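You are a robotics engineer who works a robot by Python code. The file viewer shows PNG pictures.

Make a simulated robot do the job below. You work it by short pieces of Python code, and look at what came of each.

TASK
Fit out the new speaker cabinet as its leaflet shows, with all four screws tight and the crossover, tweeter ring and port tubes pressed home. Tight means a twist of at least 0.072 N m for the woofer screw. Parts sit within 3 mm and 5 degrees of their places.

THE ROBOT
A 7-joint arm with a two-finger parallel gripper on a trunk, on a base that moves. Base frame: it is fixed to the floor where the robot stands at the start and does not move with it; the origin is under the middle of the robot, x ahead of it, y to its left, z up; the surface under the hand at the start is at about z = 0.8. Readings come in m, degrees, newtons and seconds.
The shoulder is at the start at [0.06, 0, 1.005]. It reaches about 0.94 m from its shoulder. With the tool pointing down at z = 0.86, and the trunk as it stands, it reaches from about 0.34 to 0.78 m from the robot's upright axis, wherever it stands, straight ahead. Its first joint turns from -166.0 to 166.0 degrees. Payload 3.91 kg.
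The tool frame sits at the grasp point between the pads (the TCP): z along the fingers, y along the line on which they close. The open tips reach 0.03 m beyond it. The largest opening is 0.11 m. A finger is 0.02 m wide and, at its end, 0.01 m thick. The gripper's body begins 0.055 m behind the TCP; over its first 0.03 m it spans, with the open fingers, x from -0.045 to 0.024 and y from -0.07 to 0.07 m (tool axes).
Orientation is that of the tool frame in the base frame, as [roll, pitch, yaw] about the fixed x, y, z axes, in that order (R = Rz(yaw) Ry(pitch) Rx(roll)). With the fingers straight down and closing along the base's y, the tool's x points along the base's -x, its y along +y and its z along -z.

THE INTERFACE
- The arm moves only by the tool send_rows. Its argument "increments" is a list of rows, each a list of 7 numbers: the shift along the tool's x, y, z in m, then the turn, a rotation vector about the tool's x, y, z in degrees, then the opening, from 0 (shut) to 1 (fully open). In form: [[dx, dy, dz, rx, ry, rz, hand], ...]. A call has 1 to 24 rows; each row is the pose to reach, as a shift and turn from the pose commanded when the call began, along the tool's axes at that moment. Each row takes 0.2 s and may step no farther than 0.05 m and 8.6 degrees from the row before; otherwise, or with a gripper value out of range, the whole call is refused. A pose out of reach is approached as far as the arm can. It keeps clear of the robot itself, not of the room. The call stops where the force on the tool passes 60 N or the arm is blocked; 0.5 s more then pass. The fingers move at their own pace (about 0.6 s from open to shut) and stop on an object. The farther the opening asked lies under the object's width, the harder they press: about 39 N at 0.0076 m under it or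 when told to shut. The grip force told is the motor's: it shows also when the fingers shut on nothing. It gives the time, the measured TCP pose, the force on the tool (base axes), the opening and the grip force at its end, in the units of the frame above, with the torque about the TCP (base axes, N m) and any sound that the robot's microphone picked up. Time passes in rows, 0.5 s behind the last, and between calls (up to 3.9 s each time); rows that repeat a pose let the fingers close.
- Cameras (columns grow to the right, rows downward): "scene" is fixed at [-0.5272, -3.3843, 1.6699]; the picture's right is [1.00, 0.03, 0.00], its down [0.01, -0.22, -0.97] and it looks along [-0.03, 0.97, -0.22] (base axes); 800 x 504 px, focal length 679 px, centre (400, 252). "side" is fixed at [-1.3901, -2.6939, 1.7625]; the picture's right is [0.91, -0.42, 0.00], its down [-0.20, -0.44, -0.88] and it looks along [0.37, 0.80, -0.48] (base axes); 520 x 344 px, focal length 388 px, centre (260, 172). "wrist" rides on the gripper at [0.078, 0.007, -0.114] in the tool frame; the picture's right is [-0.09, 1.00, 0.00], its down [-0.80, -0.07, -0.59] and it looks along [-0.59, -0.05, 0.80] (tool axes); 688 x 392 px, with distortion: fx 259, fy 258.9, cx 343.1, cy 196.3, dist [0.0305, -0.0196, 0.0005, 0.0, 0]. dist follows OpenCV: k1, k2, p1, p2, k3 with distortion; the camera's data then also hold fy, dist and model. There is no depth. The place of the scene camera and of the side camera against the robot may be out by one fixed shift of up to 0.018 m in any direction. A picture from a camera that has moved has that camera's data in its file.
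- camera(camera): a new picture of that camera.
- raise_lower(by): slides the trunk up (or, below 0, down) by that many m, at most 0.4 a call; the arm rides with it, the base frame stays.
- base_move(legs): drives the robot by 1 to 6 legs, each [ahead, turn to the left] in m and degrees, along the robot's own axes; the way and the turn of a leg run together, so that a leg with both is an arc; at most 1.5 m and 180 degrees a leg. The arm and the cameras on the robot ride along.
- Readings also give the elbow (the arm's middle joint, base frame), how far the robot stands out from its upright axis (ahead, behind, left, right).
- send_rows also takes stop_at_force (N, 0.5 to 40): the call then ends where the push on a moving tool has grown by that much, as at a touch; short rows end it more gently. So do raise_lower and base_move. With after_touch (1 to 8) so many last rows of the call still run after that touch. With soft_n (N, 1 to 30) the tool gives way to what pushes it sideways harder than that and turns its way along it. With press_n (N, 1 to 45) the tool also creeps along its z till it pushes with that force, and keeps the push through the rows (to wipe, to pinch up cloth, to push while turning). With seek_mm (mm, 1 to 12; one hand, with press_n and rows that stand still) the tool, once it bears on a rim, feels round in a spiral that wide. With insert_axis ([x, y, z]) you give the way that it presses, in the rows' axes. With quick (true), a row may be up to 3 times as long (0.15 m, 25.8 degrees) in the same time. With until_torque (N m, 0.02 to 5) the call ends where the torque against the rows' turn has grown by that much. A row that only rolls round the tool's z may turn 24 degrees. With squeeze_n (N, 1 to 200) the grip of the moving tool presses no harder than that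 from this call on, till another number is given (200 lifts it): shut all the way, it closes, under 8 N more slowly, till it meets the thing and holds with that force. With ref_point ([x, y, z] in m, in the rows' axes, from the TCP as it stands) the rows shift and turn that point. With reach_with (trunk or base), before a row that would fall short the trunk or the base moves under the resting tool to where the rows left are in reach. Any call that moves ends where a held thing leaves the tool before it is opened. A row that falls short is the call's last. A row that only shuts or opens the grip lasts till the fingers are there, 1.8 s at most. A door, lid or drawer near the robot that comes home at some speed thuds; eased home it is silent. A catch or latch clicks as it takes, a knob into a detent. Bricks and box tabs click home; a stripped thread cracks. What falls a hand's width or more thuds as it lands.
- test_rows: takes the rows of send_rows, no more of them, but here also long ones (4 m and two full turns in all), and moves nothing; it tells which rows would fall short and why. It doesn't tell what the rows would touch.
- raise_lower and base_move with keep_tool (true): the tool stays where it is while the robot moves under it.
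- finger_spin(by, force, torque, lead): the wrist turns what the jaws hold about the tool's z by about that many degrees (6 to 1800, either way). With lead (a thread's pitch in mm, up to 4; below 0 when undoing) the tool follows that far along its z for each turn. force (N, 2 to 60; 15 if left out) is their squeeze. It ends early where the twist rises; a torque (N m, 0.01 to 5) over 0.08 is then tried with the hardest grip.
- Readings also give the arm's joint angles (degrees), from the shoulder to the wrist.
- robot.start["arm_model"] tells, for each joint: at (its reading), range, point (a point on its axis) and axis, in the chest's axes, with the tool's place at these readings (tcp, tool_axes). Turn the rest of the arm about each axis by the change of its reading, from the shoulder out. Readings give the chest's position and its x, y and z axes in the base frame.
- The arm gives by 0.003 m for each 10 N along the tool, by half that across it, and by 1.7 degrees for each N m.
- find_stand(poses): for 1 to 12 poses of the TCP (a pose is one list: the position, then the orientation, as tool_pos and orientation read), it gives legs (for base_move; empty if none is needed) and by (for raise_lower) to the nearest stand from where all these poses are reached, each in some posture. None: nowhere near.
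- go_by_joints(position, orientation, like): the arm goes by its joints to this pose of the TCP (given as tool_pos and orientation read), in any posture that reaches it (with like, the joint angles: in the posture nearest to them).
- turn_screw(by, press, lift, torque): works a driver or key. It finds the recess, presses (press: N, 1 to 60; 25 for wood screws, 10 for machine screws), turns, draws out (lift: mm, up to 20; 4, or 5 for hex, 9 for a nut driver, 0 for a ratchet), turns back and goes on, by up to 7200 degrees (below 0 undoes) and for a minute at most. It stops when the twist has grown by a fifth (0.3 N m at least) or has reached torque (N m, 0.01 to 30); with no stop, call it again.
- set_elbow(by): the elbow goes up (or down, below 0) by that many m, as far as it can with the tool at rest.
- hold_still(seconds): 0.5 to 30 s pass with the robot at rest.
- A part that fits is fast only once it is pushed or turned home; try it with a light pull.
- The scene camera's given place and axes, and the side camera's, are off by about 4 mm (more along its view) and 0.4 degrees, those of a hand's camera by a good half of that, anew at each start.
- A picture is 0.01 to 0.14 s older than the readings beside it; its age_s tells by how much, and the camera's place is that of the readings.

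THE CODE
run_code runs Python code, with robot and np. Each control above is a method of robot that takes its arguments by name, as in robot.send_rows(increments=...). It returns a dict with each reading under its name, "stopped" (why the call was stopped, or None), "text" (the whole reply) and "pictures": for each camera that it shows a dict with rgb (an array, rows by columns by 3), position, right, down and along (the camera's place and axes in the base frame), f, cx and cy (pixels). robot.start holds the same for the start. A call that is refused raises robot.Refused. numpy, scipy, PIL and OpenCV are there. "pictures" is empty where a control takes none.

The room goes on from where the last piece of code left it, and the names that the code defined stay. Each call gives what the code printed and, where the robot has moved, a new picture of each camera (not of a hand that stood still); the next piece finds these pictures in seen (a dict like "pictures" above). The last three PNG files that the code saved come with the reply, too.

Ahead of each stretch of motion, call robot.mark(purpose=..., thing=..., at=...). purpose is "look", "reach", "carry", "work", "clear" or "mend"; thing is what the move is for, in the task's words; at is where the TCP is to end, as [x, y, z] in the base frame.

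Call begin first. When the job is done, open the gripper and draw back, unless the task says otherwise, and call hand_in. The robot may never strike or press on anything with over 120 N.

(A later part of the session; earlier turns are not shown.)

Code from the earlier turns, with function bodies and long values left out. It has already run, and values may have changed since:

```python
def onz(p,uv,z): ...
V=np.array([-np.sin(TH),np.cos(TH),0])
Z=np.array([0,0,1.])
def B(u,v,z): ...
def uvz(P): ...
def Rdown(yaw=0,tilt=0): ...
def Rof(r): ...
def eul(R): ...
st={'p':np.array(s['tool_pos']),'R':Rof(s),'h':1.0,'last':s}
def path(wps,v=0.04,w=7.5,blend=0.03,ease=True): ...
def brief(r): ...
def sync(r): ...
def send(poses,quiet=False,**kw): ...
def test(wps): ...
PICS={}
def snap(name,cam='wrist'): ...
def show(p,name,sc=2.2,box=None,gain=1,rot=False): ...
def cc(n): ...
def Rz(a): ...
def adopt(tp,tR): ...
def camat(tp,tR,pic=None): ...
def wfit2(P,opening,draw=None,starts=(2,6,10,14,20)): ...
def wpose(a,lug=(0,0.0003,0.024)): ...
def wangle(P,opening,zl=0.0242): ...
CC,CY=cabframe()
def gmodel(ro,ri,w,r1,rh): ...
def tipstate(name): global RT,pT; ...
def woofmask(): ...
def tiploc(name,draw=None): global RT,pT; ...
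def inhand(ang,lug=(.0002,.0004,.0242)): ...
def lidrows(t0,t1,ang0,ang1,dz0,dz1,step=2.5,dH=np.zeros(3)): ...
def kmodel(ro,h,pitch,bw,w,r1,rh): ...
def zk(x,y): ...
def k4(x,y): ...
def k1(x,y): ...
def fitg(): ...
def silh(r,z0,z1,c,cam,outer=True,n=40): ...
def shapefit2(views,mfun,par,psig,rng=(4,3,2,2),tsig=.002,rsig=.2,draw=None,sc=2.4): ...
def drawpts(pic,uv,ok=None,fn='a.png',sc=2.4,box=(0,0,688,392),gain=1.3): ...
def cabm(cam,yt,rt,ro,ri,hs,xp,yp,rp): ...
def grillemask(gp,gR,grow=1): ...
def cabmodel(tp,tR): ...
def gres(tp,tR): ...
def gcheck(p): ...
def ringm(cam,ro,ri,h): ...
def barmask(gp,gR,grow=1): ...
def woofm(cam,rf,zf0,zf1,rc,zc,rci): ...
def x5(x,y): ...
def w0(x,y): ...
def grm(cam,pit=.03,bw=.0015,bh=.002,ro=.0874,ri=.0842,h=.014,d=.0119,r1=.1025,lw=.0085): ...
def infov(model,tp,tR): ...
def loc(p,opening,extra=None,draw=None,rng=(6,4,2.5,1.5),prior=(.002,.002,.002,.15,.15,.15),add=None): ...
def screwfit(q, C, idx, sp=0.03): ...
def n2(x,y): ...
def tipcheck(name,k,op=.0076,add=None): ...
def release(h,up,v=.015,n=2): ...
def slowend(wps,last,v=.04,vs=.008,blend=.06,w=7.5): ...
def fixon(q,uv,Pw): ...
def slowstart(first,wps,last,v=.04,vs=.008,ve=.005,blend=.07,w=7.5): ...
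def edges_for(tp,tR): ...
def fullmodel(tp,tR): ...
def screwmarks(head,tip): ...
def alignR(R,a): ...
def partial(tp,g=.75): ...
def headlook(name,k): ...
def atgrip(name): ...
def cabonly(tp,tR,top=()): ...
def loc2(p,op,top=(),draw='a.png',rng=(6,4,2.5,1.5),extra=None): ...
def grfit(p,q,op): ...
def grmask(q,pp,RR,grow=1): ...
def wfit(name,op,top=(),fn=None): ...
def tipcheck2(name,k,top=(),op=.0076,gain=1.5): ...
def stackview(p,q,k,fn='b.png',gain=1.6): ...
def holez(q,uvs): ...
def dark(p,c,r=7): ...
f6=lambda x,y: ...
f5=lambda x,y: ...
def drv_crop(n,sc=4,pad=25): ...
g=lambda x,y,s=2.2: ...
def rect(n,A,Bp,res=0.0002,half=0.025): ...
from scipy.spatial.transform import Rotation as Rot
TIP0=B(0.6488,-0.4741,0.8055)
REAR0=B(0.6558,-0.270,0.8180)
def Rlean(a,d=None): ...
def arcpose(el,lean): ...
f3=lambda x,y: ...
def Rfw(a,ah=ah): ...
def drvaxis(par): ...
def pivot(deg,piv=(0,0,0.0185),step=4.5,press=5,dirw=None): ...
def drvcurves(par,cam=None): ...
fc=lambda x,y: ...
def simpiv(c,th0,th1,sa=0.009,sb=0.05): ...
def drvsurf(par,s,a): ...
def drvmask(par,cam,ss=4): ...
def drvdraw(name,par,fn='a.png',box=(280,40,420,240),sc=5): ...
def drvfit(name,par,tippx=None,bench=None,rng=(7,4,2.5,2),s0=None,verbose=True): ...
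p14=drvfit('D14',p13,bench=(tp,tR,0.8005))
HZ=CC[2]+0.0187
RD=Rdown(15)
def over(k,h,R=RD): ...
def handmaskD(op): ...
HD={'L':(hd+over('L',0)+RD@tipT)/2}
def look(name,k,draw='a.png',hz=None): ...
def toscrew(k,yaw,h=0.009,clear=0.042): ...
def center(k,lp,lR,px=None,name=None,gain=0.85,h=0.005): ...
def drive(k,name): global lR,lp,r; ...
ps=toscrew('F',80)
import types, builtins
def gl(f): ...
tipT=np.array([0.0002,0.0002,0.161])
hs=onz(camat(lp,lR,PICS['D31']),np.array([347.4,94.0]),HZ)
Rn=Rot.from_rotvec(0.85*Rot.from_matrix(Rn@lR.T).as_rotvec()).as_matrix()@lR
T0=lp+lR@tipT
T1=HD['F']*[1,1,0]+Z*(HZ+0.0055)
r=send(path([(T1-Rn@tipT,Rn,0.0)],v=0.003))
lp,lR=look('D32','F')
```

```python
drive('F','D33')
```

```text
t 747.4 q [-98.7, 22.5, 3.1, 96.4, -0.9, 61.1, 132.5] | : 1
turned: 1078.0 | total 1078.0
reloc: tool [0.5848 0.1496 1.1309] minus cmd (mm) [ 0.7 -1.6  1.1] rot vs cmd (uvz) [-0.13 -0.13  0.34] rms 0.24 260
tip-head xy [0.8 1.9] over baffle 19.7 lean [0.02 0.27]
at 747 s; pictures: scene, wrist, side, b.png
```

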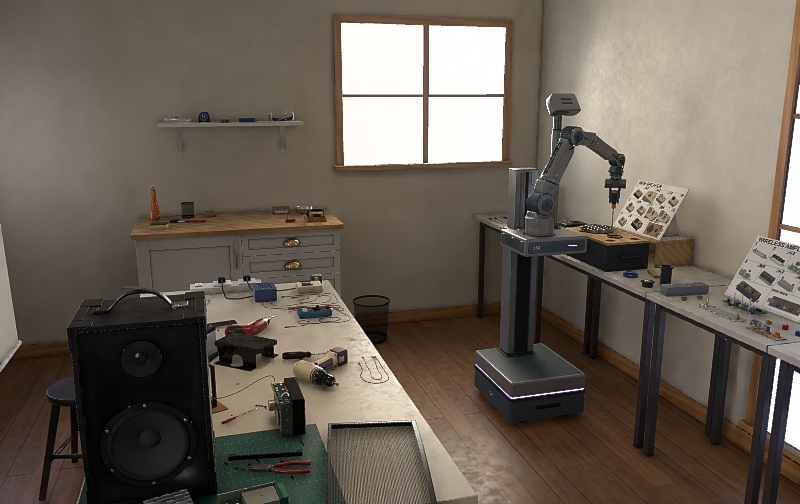

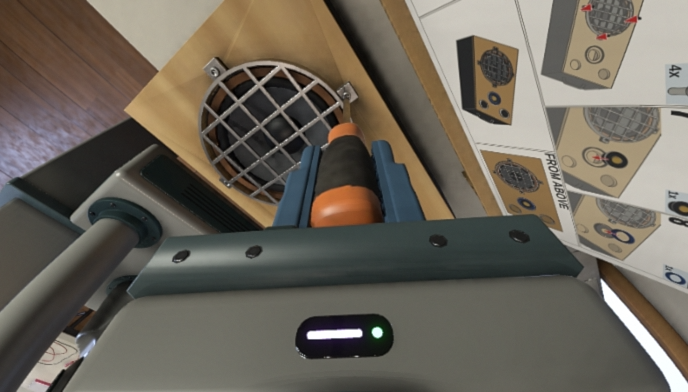

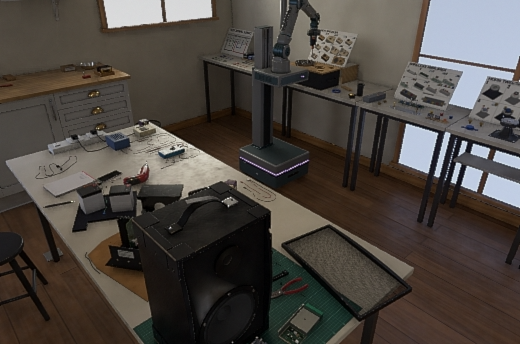

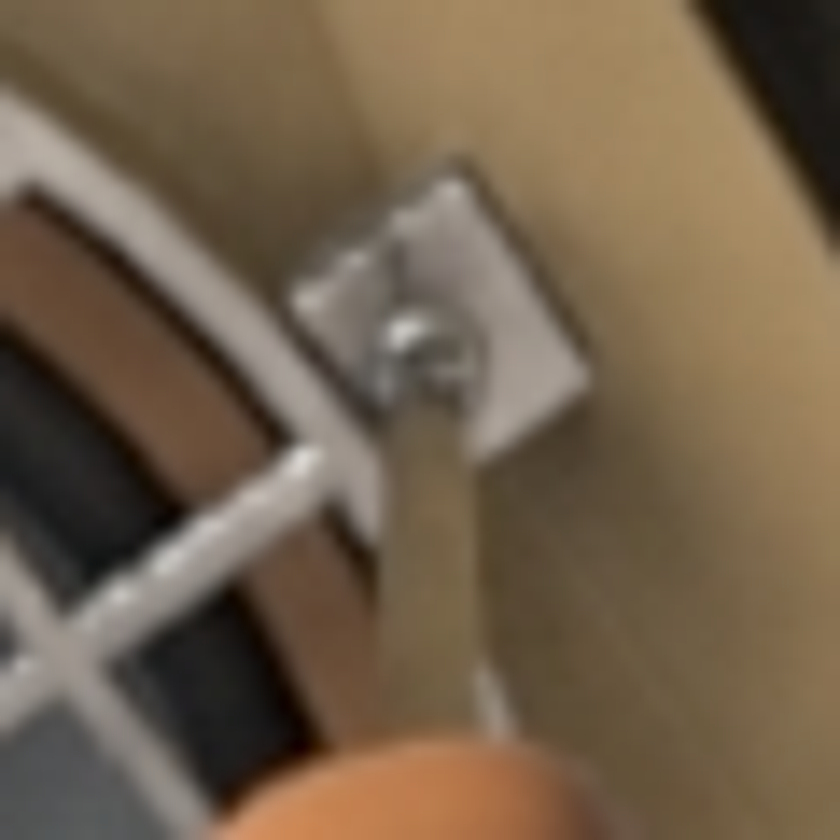

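```python
drive('F','D34')
```

```text
t 787.9 q [-59.7, 34.6, 59.1, 97.0, -32.3, 66.9, -111.8] | : 1
turned: 825.0
stopped: the twist has grown | total 1903.0
reloc: tool [0.5849 0.148  1.1266] minus cmd (mm) [ 0.1 -1.8  3.5] rot vs cmd (uvz) [ 0.02 -0.45  0.03] rms 0.24 300
tip-head xy [ 2.7 -1.2] over baffle 15.4 lean [ 0.71 -0.13]
at 788 s; pictures: scene, wrist, side, b.png
```

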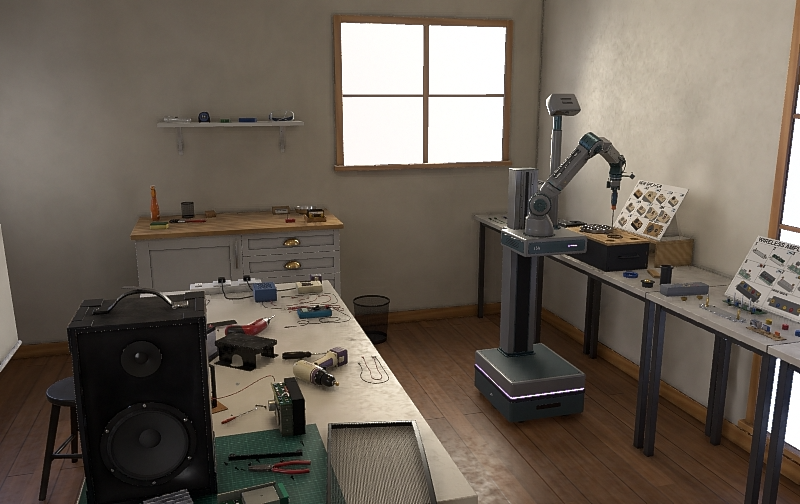

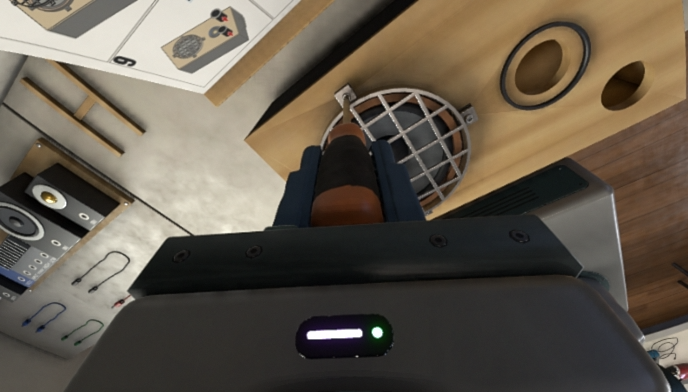

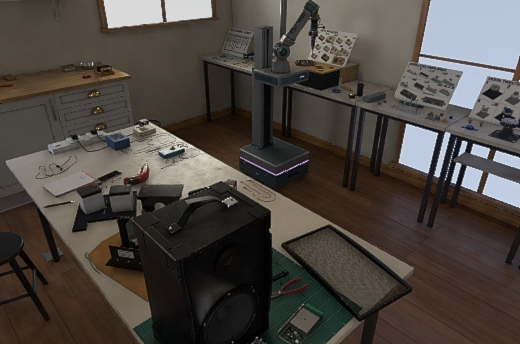

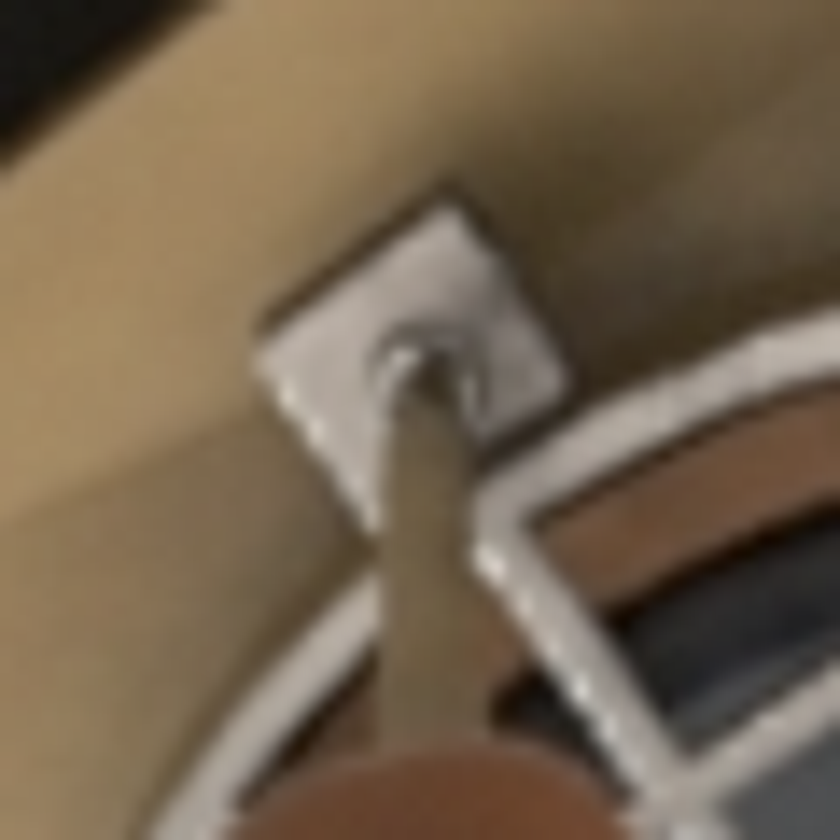

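```python
print(r['tool_pos'],r['force'],r['torque'])
Rb=Rof(r)
robot.mark(purpose='work',thing='woofer screw (far)',at=[float(x) for x in r['tool_pos']])
rows=[[0,0,0,0,0,0,0]]*3+[[0,0,0,0,0,2.5*i,0] for i in range(1,22)]
r=robot.send_rows(increments=rows,press_n=10,until_torque=0.11,ref_point=[0.0003,0,0.161]); print(r['text']); sync(r); st['h']=0.0
print('turned',np.degrees(Rot.from_matrix(Rb.T@Rof(r)).as_rotvec()))
snap('D35'); show(PICS['D35'],'b.png',sc=14,box=(316,70,376,130),gain=1.3)
```

```text
[0.5138, 0.317, 1.1231] [0.0, 0.3, -0.5] [-0.01, -0.01, 0.01]
time_s: 789.9
tool_pos: [0.5148, 0.3187, 1.1222]
orientation: [179.6, -0.5, -21.8]
force: [0.5, -0.4, -0.3]
torque: [-0.03, -0.03, -0.04]
opening: 0.0288
finger_force: 37.6
joint angles: [-61.3, 33.7, 56.8, 96.8, -31.0, 66.7, -103.7]
elbow: [0.3, 0.0593, 1.4392]
joints allow a turn about the tool's z of: [300.0, -90.0]
trunk travel left (down, up): [-0.579, 0.031]
robot x, y, heading: [0.0515, 0.1299, -72.1]
stands out: [0.252, 0.25, 0.576, 0.258]
chest position: [0.0539, 0.129, 1.1327]
chest axes: [[0.3086, -0.9512, 0.0001], [0.9512, 0.3086, -0.0002], [0.0002, 0.0002, 1.0]]
stops so far: 1
stopped in row 8: the torque grew by the amount asked; the commanded pose is now the measured one
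turned [-0.4627  0.1678  9.1004]
at 790 s; pictures: scene, wrist, side, b.png
```

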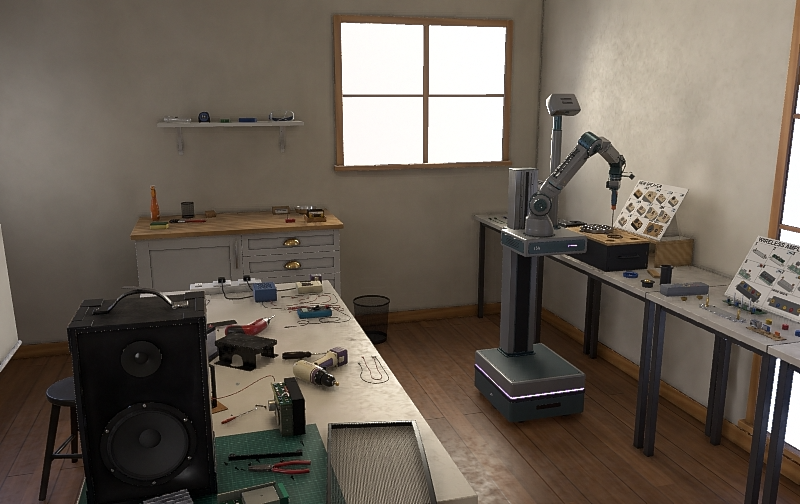

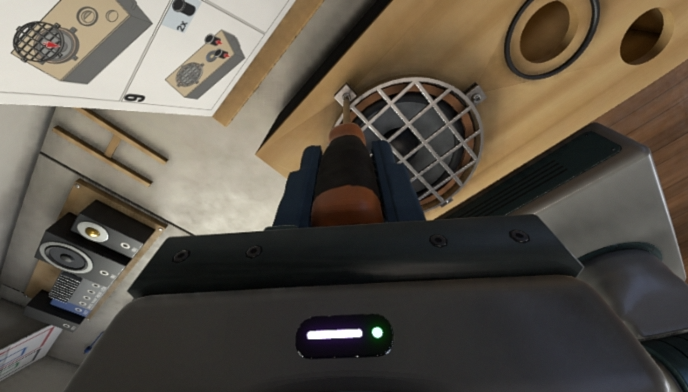

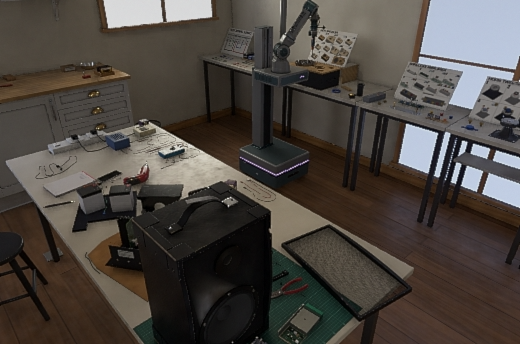

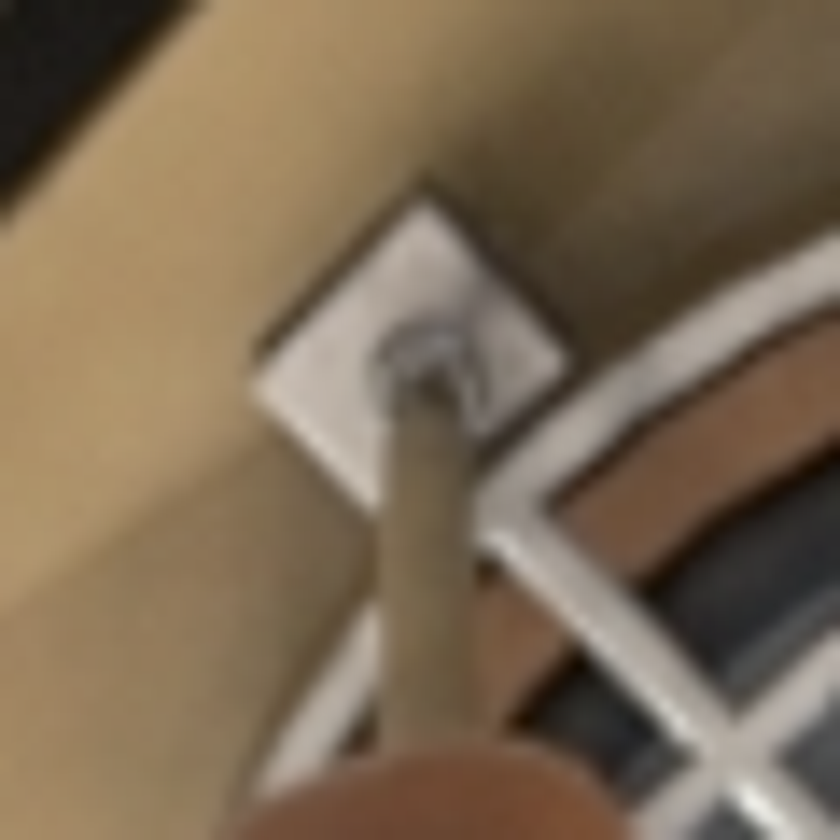

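```python
q=cc('D24'); adopt(q['tp'],q['tR']); lp24,lR24=loc(PICS['D24'],0.0288,draw=None); T24=lp24+lR24@tipT
sync(r); lp,lR=loc(PICS['D35'],0.0288,draw=None); adopt(lp,lR); st['h']=0.0
HD['R0']=HD['R'].copy(); HD['R']=0.5*(HD['R']+T24); 
y24=(eul(lR24)[2]-eul(Rdown(0))[2]+180)%360-180; print(y24,uvz(T24),uvz(HD['R0']))
ps=toscrew('R',y24-2,h=0.001); print(len(ps))
robot.mark(purpose='reach',thing='woofer screw (right)',at=[float(x) for x in ps[-1][0]])
r=send(ps)
lp,lR=look('D36','R',hz=CC[2]+0.0144)
show(PICS['D36'],'b.png',sc=14,box=(316,70,376,130),gain=1.3)
```

```text
reloc: tool [0.4912 0.0527 1.1247] minus cmd (mm) [ 0.4 -1.7  1.6] rot vs cmd (uvz) [-0.03 -0.2   0.18] rms 0.16 324
reloc: tool [0.5848 0.1493 1.1267] minus cmd (mm) [-1.5 -1.9  4.5] rot vs cmd (uvz) [-0.01 -0.45  0.17] rms 0.23 304
143.49825990996192 [0.4928 0.0517 0.9637] [0.4912 0.0528 0.9689]
10
t 792.3 uvz [0.4922 0.0518 1.1297] ori [179.9, 0.3, -21.3] F(uvz) [-0.8 -0.4 -0.6] T(uvz) [0.02 0.02 0.01] open 0.0288 ff 37.6 q [-32.9, 18.4, 67.1, 116.3, -19.7, 58.3, -121.1] | stop: None
   > joints allow a turn about the tool's z of: [310.0, -100.0]
   > stops so far: 1
reloc: tool [0.4921 0.0515 1.1308] minus cmd (mm) [ 0.1 -1.1 -0.1] rot vs cmd (uvz) [-0.08  0.19  0.18] rms 0.17 316
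tip [0.4916 0.051  0.9698] tip-head mm [-0.4 -1.3  5.2] lean [-0.19 -0.08]
at 792 s; pictures: scene, wrist, side, a.png, b.png
```

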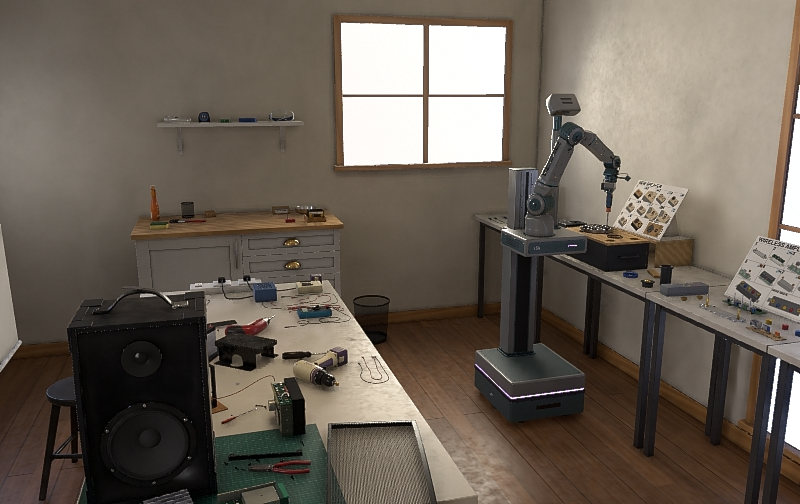

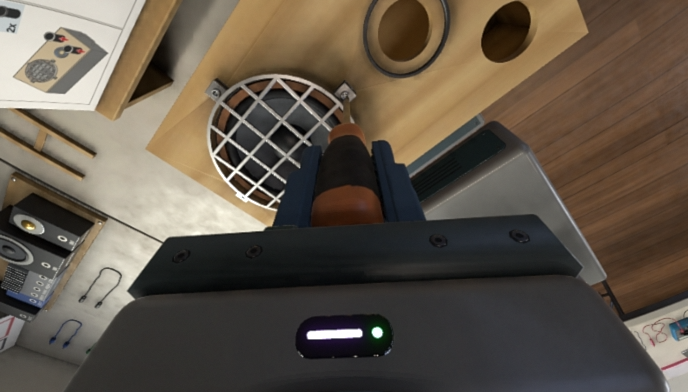

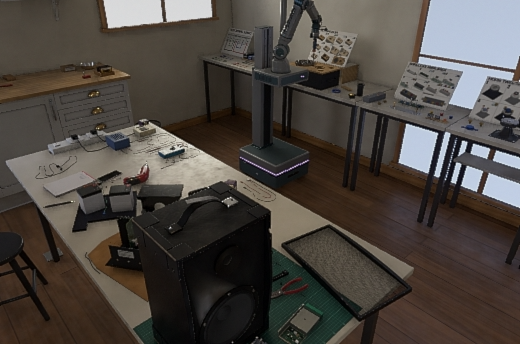

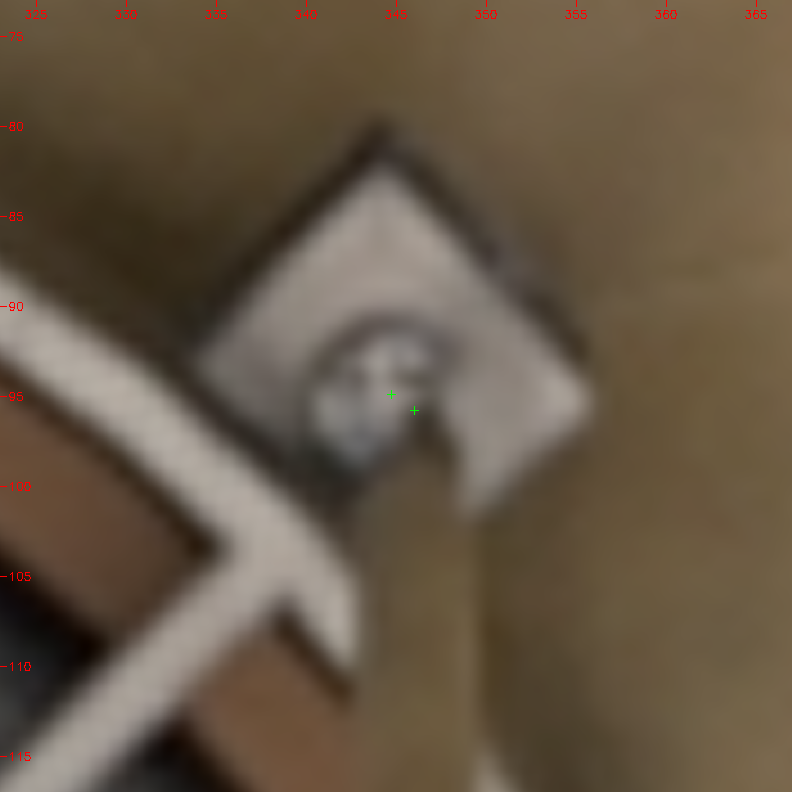

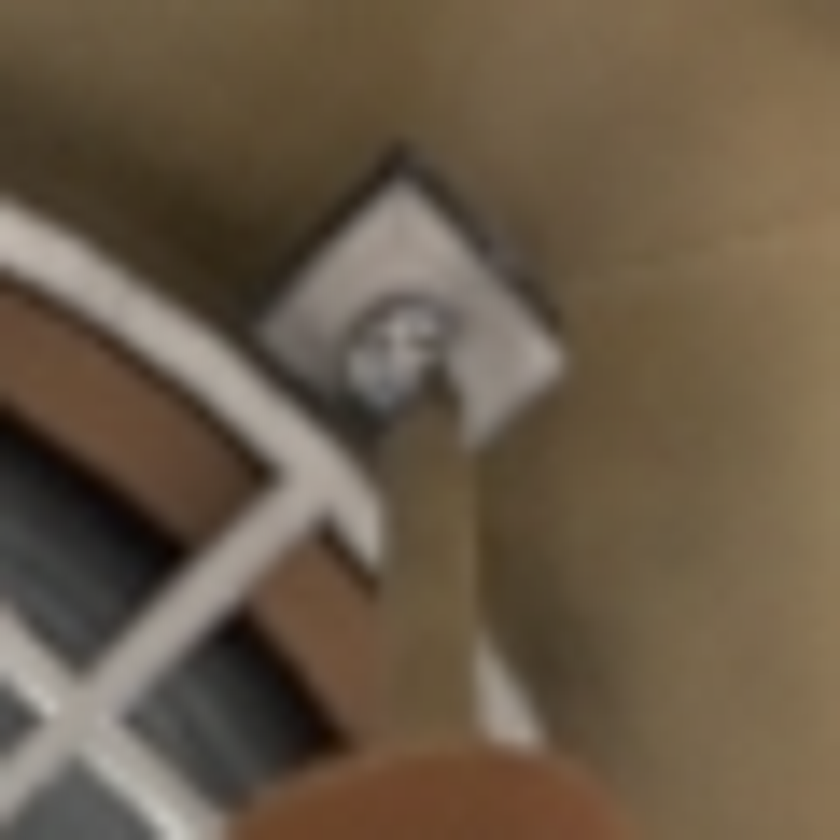

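```python
robot.mark(purpose='work',thing='woofer screw (right)',at=[float(x) for x in st['p']-Z*0.006])
r=robot.send_rows(increments=[[0.0002,-0.0012,0.0015,0,0,0,0],[0.0003,-0.0017,0.003,0,0,0,0],[0.0003,-0.0017,0.0045,0,0,0,0]]); brief(r)
snap('D37'); show(PICS['D37'],'a.png',sc=14,box=(316,70,376,130),gain=1.3)
Rb=Rof(r)
rows=[[0,0,0,0,0,0,0]]*3+[[0,0,0,0,0,2.5*i,0] for i in range(1,22)]
r=robot.send_rows(increments=rows,press_n=10,until_torque=0.11,ref_point=[0.0003,0,0.161]); print(r['text']); sync(r); st['h']=0.0
print('turned',np.degrees(Rot.from_matrix(Rb.T@Rof(r)).as_rotvec()))
snap('D38'); show(PICS['D38'],'b.png',sc=14,box=(316,70,376,130),gain=1.3)
```

```text
t 793.0 uvz [0.4946 0.054  1.1228] ori [179.6, 0.4, -21.3] F(uvz) [ 1.  -0.9  2.6] T(uvz) [-0.21  0.06  0.02] open 0.0288 ff 37.4 q [-34.4, 19.3, 66.2, 116.2, -20.9, 58.1, -119.8] | stop: None
   > joints allow a turn about the tool's z of: [310.0, -100.0]
   > stops so far: 1
time_s: 796.1
tool_pos: [0.457, 0.1991, 1.1222]
orientation: [179.4, 0.3, -33.0]
force: [0.0, -1.0, -0.1]
torque: [-0.08, 0.0, 0.04]
opening: 0.0288
finger_force: 37.5
joint angles: [-36.3, 18.1, 63.3, 116.3, -19.1, 57.4, -109.9]
elbow: [0.202, 0.0204, 1.4901]
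joints allow a turn about the tool's z of: [300.0, -110.0]
trunk travel left (down, up): [-0.579, 0.031]
robot x, y, heading: [0.0515, 0.1299, -72.1]
stands out: [0.252, 0.25, 0.471, 0.258]
chest position: [0.0537, 0.1288, 1.1327]
chest axes: [[0.3086, -0.9512, 0.0], [0.9512, 0.3086, 0.0001], [-0.0001, 0.0, 1.0]]
stops so far: 1
stopped in row 9: the torque grew by the amount asked; the commanded pose is now the measured one
turned [-0.1278 -0.0025 11.7002]
at 796 s; pictures: scene, wrist, side, a.png, b.png
```

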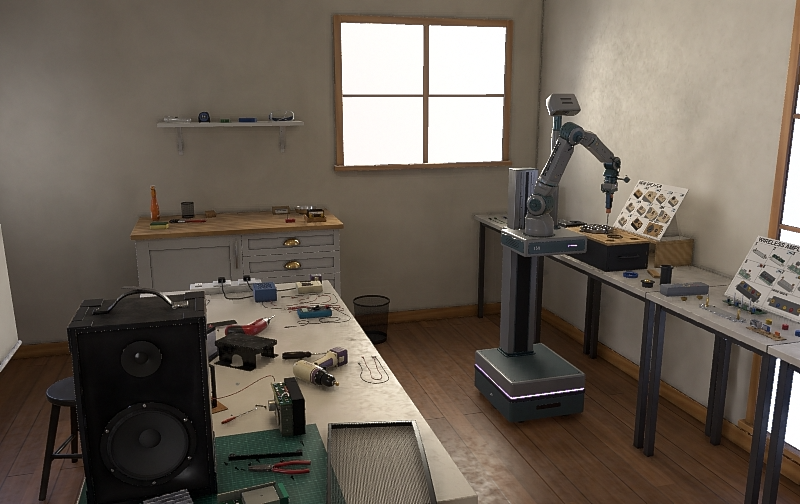

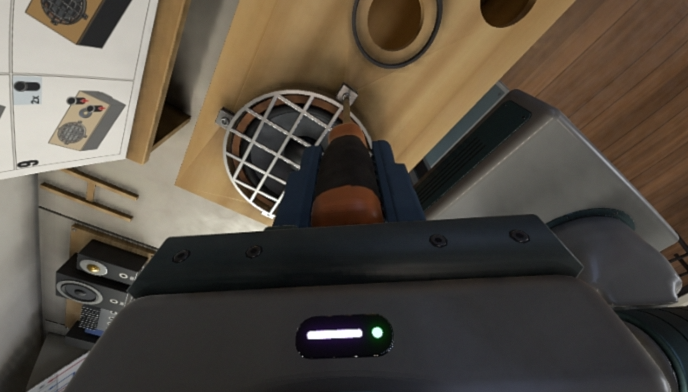

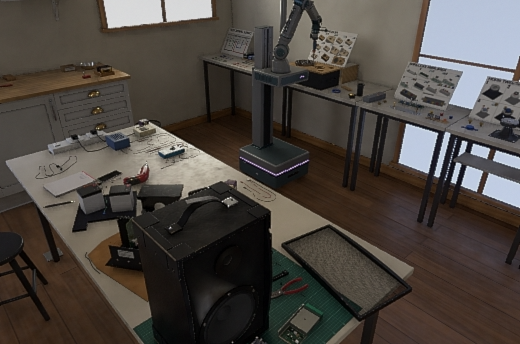

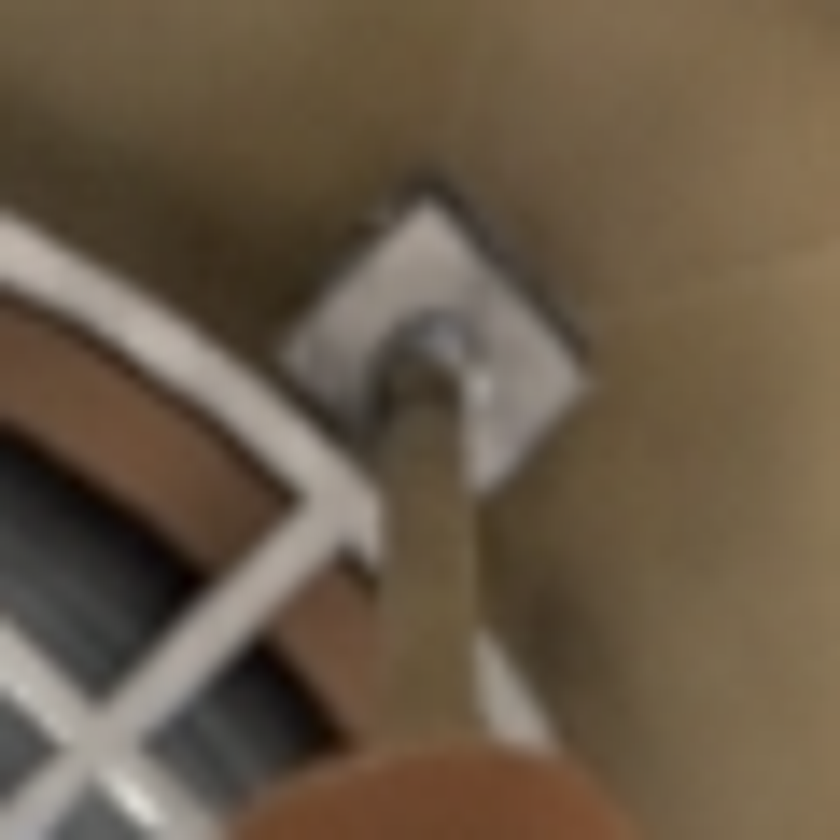

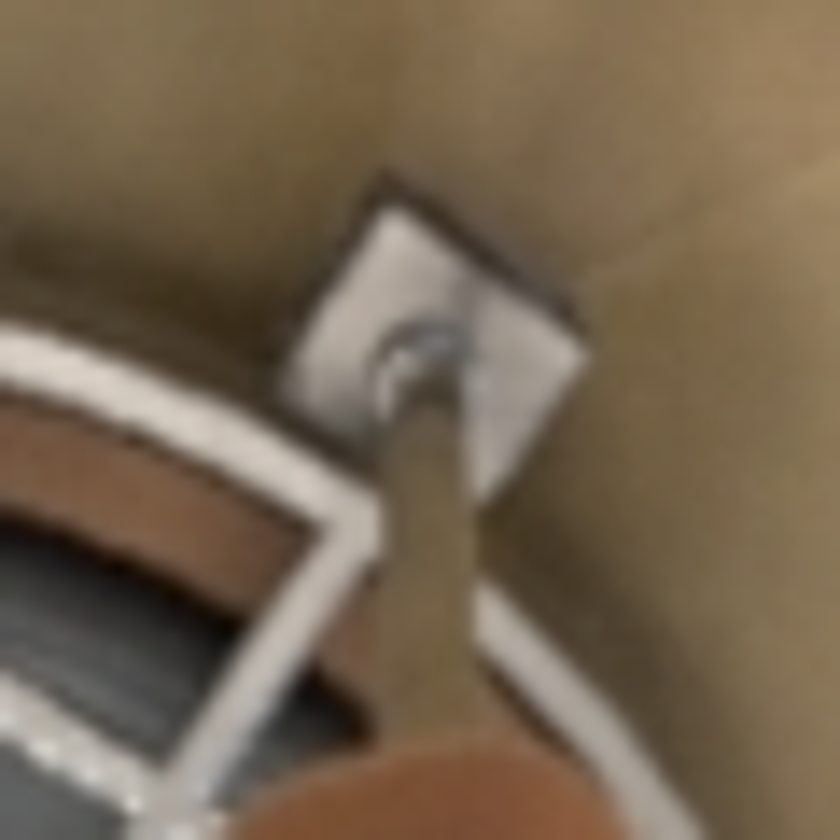

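```python
dh0=(TIP0-REAR0)*[1,1,0]; dh0/=np.linalg.norm(dh0)
TB=TIP0*[1,1,0]+0.006*dh0+Z*0.8025
def WT(T,R): return (T-R@tipT,R,0.0)
Tn=st['p']+st['R']@tipT
wps=[WT(Tn+Z*0.045,Rz(-3)@st['R']),WT(B(0.575,-0.21,1.005),Rz(12)@Rlean(14,dh0)),WT(TB+Z*0.03+0.012*V,Rlean(43,dh0))]
ps=slowstart((st['p']+Z*0.010,st['R'],0.0),wps,WT(TB+Z*0.006,Rlean(45,dh0)),v=0.036,vs=0.006,ve=0.008,blend=0.05,w=6)
print(len(ps))
for p_,R_,h_ in ps: print(uvz(p_+R_@tipT).round(3),uvz(p_).round(3),uvz(p_-0.205*R_[:,2]).round(3))
pivT=np.array([0.0016,0,-0.005]); Lp=0.166
def laypose(el,lean):
    e=np.radians(el); G=TB-dh0*Lp*np.cos(e)+Z*Lp*np.sin(e); R=Rlean(lean,dh0); return G-R@pivT,R
test([x[:2] for x in ps[2::4]]+[ps[-1][:2],laypose(28,39),laypose(12,33)])
pe,Re=laypose(12,33); print('fingertip low',[(pe+Re@np.array([x,0,0.03]))[2] for x in(-0.01,0.01)])
```

```text
23
[0.494 0.053 0.966] [0.496 0.054 1.127] [0.498 0.055 1.332]
[0.494 0.053 0.971] [0.496 0.054 1.132] [0.498 0.055 1.337]
[0.494 0.053 0.989] [0.496 0.054 1.15 ] [0.498 0.055 1.355]
[0.499 0.038 1.002] [0.5   0.041 1.163] [0.501 0.045 1.368]
[ 0.514 -0.006  1.005] [0.512 0.003 1.166] [0.51  0.014 1.371]
[ 0.526 -0.045  1.005] [ 0.523 -0.03   1.165] [ 0.518 -0.012  1.369]
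[ 0.539 -0.084  1.004] [ 0.534 -0.064  1.164] [ 0.527 -0.039  1.367]
[ 0.55  -0.124  1.004] [ 0.545 -0.098  1.163] [ 0.537 -0.065  1.365]
[ 0.562 -0.163  1.004] [ 0.555 -0.131  1.162] [ 0.547 -0.091  1.363]
[ 0.573 -0.2    0.998] [ 0.566 -0.162  1.155] [ 0.557 -0.115  1.354]
[ 0.583 -0.235  0.985] [ 0.577 -0.189  1.139] [ 0.568 -0.13   1.335]
[ 0.592 -0.268  0.964] [ 0.587 -0.212  1.115] [ 0.579 -0.141  1.307]
[ 0.602 -0.3    0.943] [ 0.597 -0.235  1.09 ] [ 0.59  -0.152  1.277]
[ 0.611 -0.331  0.921] [ 0.607 -0.257  1.064] [ 0.602 -0.163  1.247]
[ 0.62  -0.362  0.901] [ 0.617 -0.28   1.039] [ 0.614 -0.175  1.215]
[ 0.628 -0.393  0.881] [ 0.627 -0.302  1.014] [ 0.626 -0.187  1.183]
[ 0.636 -0.423  0.861] [ 0.637 -0.325  0.988] [ 0.638 -0.199  1.15 ]
[ 0.645 -0.453  0.842] [ 0.647 -0.347  0.963] [ 0.651 -0.212  1.117]
[ 0.649 -0.468  0.832] [ 0.653 -0.358  0.95 ] [ 0.657 -0.218  1.1  ]
[ 0.649 -0.471  0.826] [ 0.653 -0.36   0.943] [ 0.657 -0.219  1.092]
[ 0.649 -0.474  0.82 ] [ 0.653 -0.362  0.936] [ 0.658 -0.22   1.084]
[ 0.649 -0.477  0.814] [ 0.653 -0.364  0.929] [ 0.658 -0.221  1.075]
[ 0.649 -0.48   0.808] [ 0.653 -0.366  0.922] [ 0.658 -0.221  1.067]
every row is in reach
fingertip low [np.float64(0.801342057991484), np.float64(0.8122348386917845)]
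at 796 s; pictures: scene, wrist, side
```

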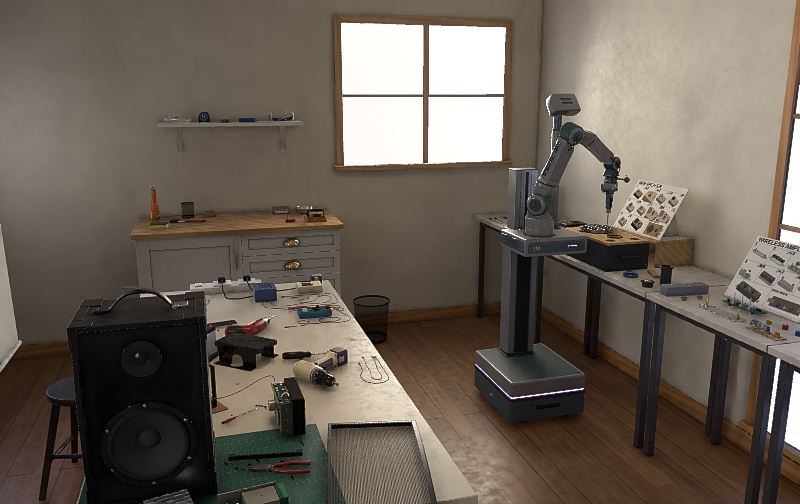

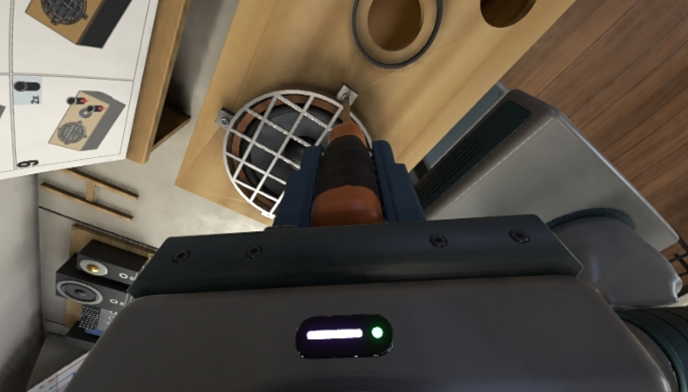

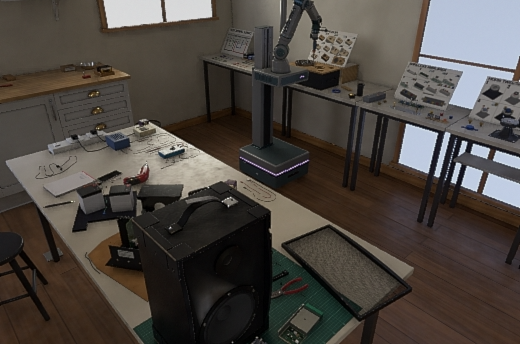

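```python
robot.mark(purpose='carry',thing='screwdriver',at=[float(x) for x in pe])
r=send(ps)
snap('D39'); tp,tR=np.array(r['tool_pos']),Rof(r); print('tip',uvz(tp+tR@tipT),'cmd',uvz(st['p']),eul(st['R']),uvz(r['elbow']))
show(PICS['D39'],'a.png')
```

```text
t 801.1 uvz [ 0.652  -0.3649  0.9234] ori [-179.8, -44.8, -74.9] F(uvz) [-0.4  0.5 -1. ] T(uvz) [ 0.04 -0.01  0.01] open 0.0288 ff 37.7 q [-55.6, 61.7, 14.8, 73.7, -76.9, 53.6, -62.2] | stop: None
   > joints allow a turn about the tool's z of: [310.0, -110.0]
   > stops so far: 1
tip [ 0.648  -0.4784  0.8093] cmd [ 0.6527 -0.3662  0.9222] [-180.      -45.      -74.6643] [ 0.3894 -0.1373  1.2819]
at 801 s; pictures: scene, wrist, side, a.png
```

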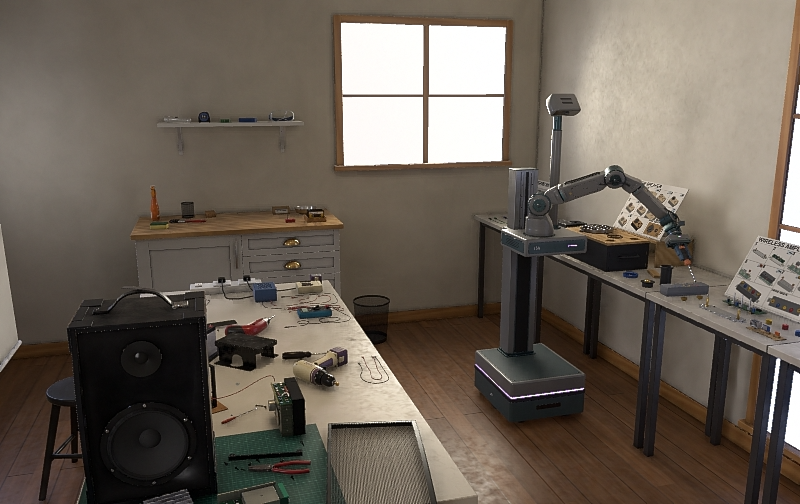

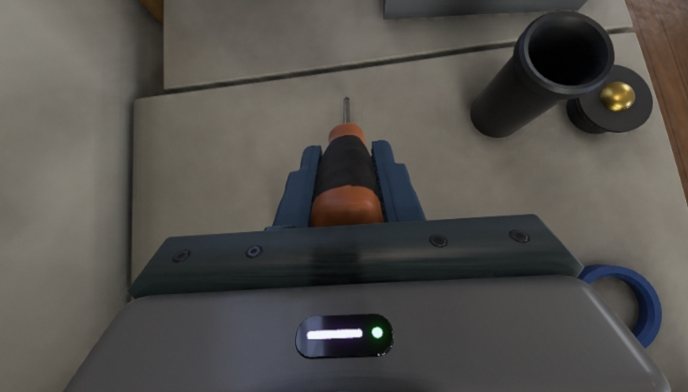

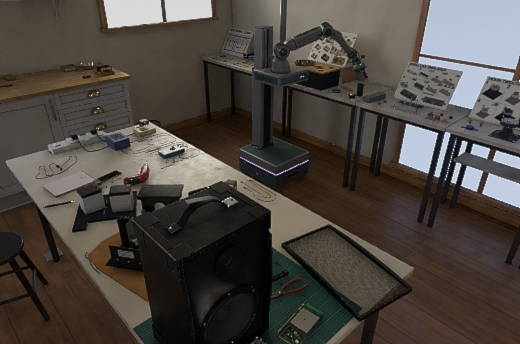

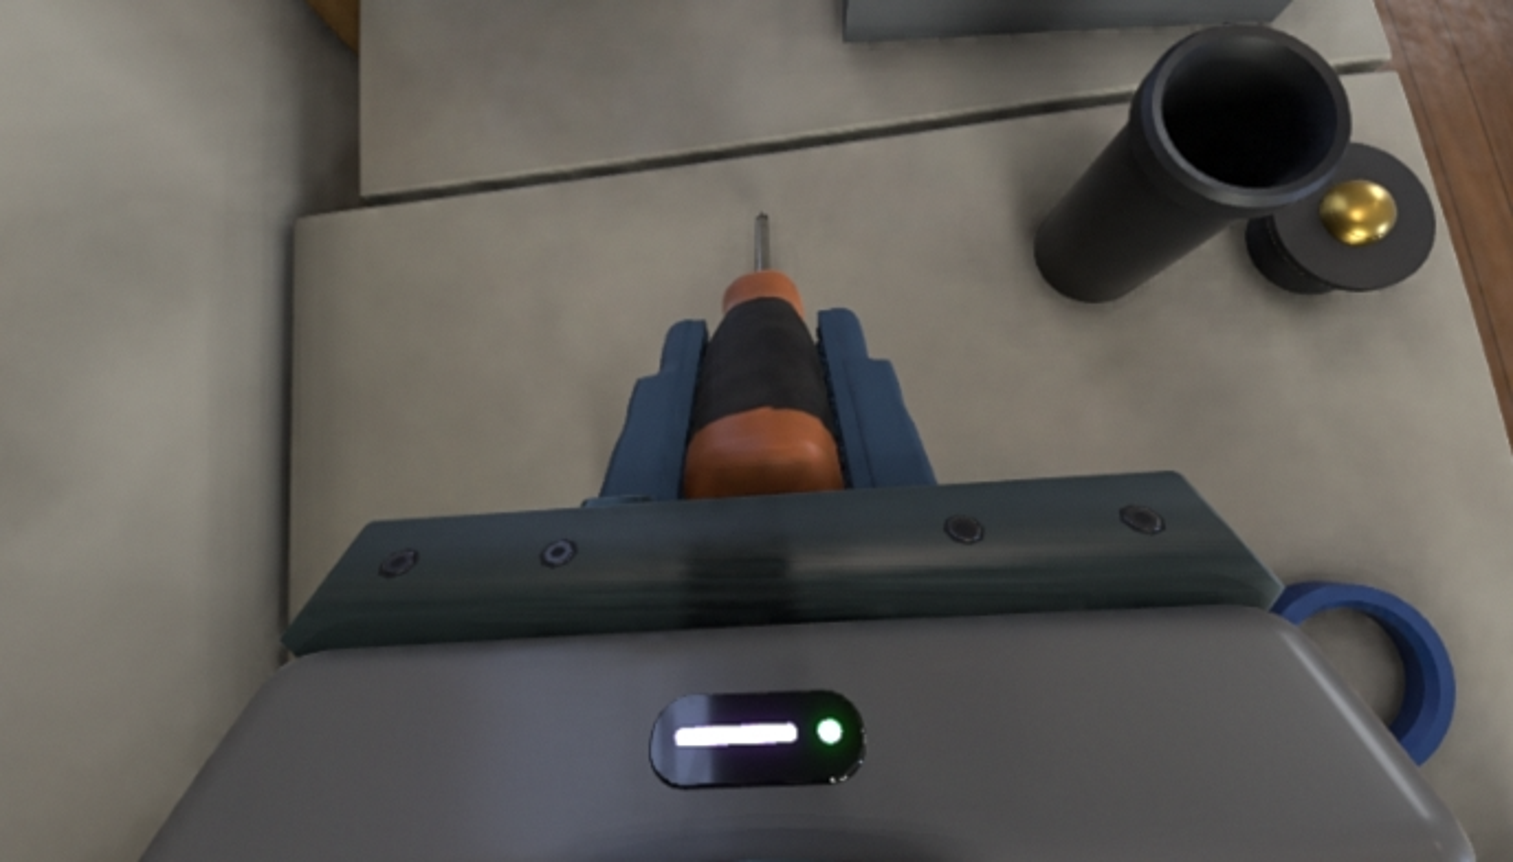

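```python
adopt(tp,tR); st['h']=0.0
ps=[]; n=11
p1,R1=laypose(45,45); ps.append((p1+Z*0.002,R1,0.0))
for i in range(1,n+1):
    s=i/n; s=s*s*(3-2*s)*0.7+0.3*s
    p_,R_=laypose(45+(12.6-45)*s,45+(33-45)*s); ps.append((p_,R_,0.0))
robot.mark(purpose='carry',thing='screwdriver',at=[float(x) for x in ps[-1][0]])
r=send(ps,squeeze_n=14)
snap('D40'); tp,tR=np.array(r['tool_pos']),Rof(r)
print('fingertip low',(tp+tR@np.array([-0.01,0,0.03]))[2])
p40=drvfit('D40',[0.023,44,0.07,0,0,-3]); A,d=drvaxis(p40[:5]); print('axis heights',[(tp+tR@(A+s*d))[2].round(4) for s in(0,0.04,0.204)],uvz(tp+tR@A),uvz(tp+tR@(A+0.204*d)))
show(PICS['D40'],'a.png')
```

```text
t 803.9 uvz [ 0.6547 -0.3176  0.8315] ori [179.8, -33.9, -74.3] F(uvz) [-0.5 -0.4  1.5] T(uvz) [-0.23  0.02  0.  ] open 0.0292 ff 15.9 q [-54.1, 69.1, 19.8, 72.4, -73.9, 50.3, -62.6] | stop: None
   > joints allow a turn about the tool's z of: [310.0, -110.0]
   > stops so far: 1
fingertip low 0.8010223320589085
D40 x0 20.9 mm th 46.70 s0 66.3 y0 0.0 ps 0.39 roll -13.1 n 154 rms 0.65 tip [0.1211 0.001  0.1124] rear [-0.0274 -0.0004 -0.0275]
axis heights [np.float64(0.839), np.float64(0.8325), np.float64(0.8057)] [ 0.6562 -0.2796  0.839 ] [ 0.6487 -0.4807  0.8057]
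at 804 s; pictures: scene, wrist, side, a.png
```

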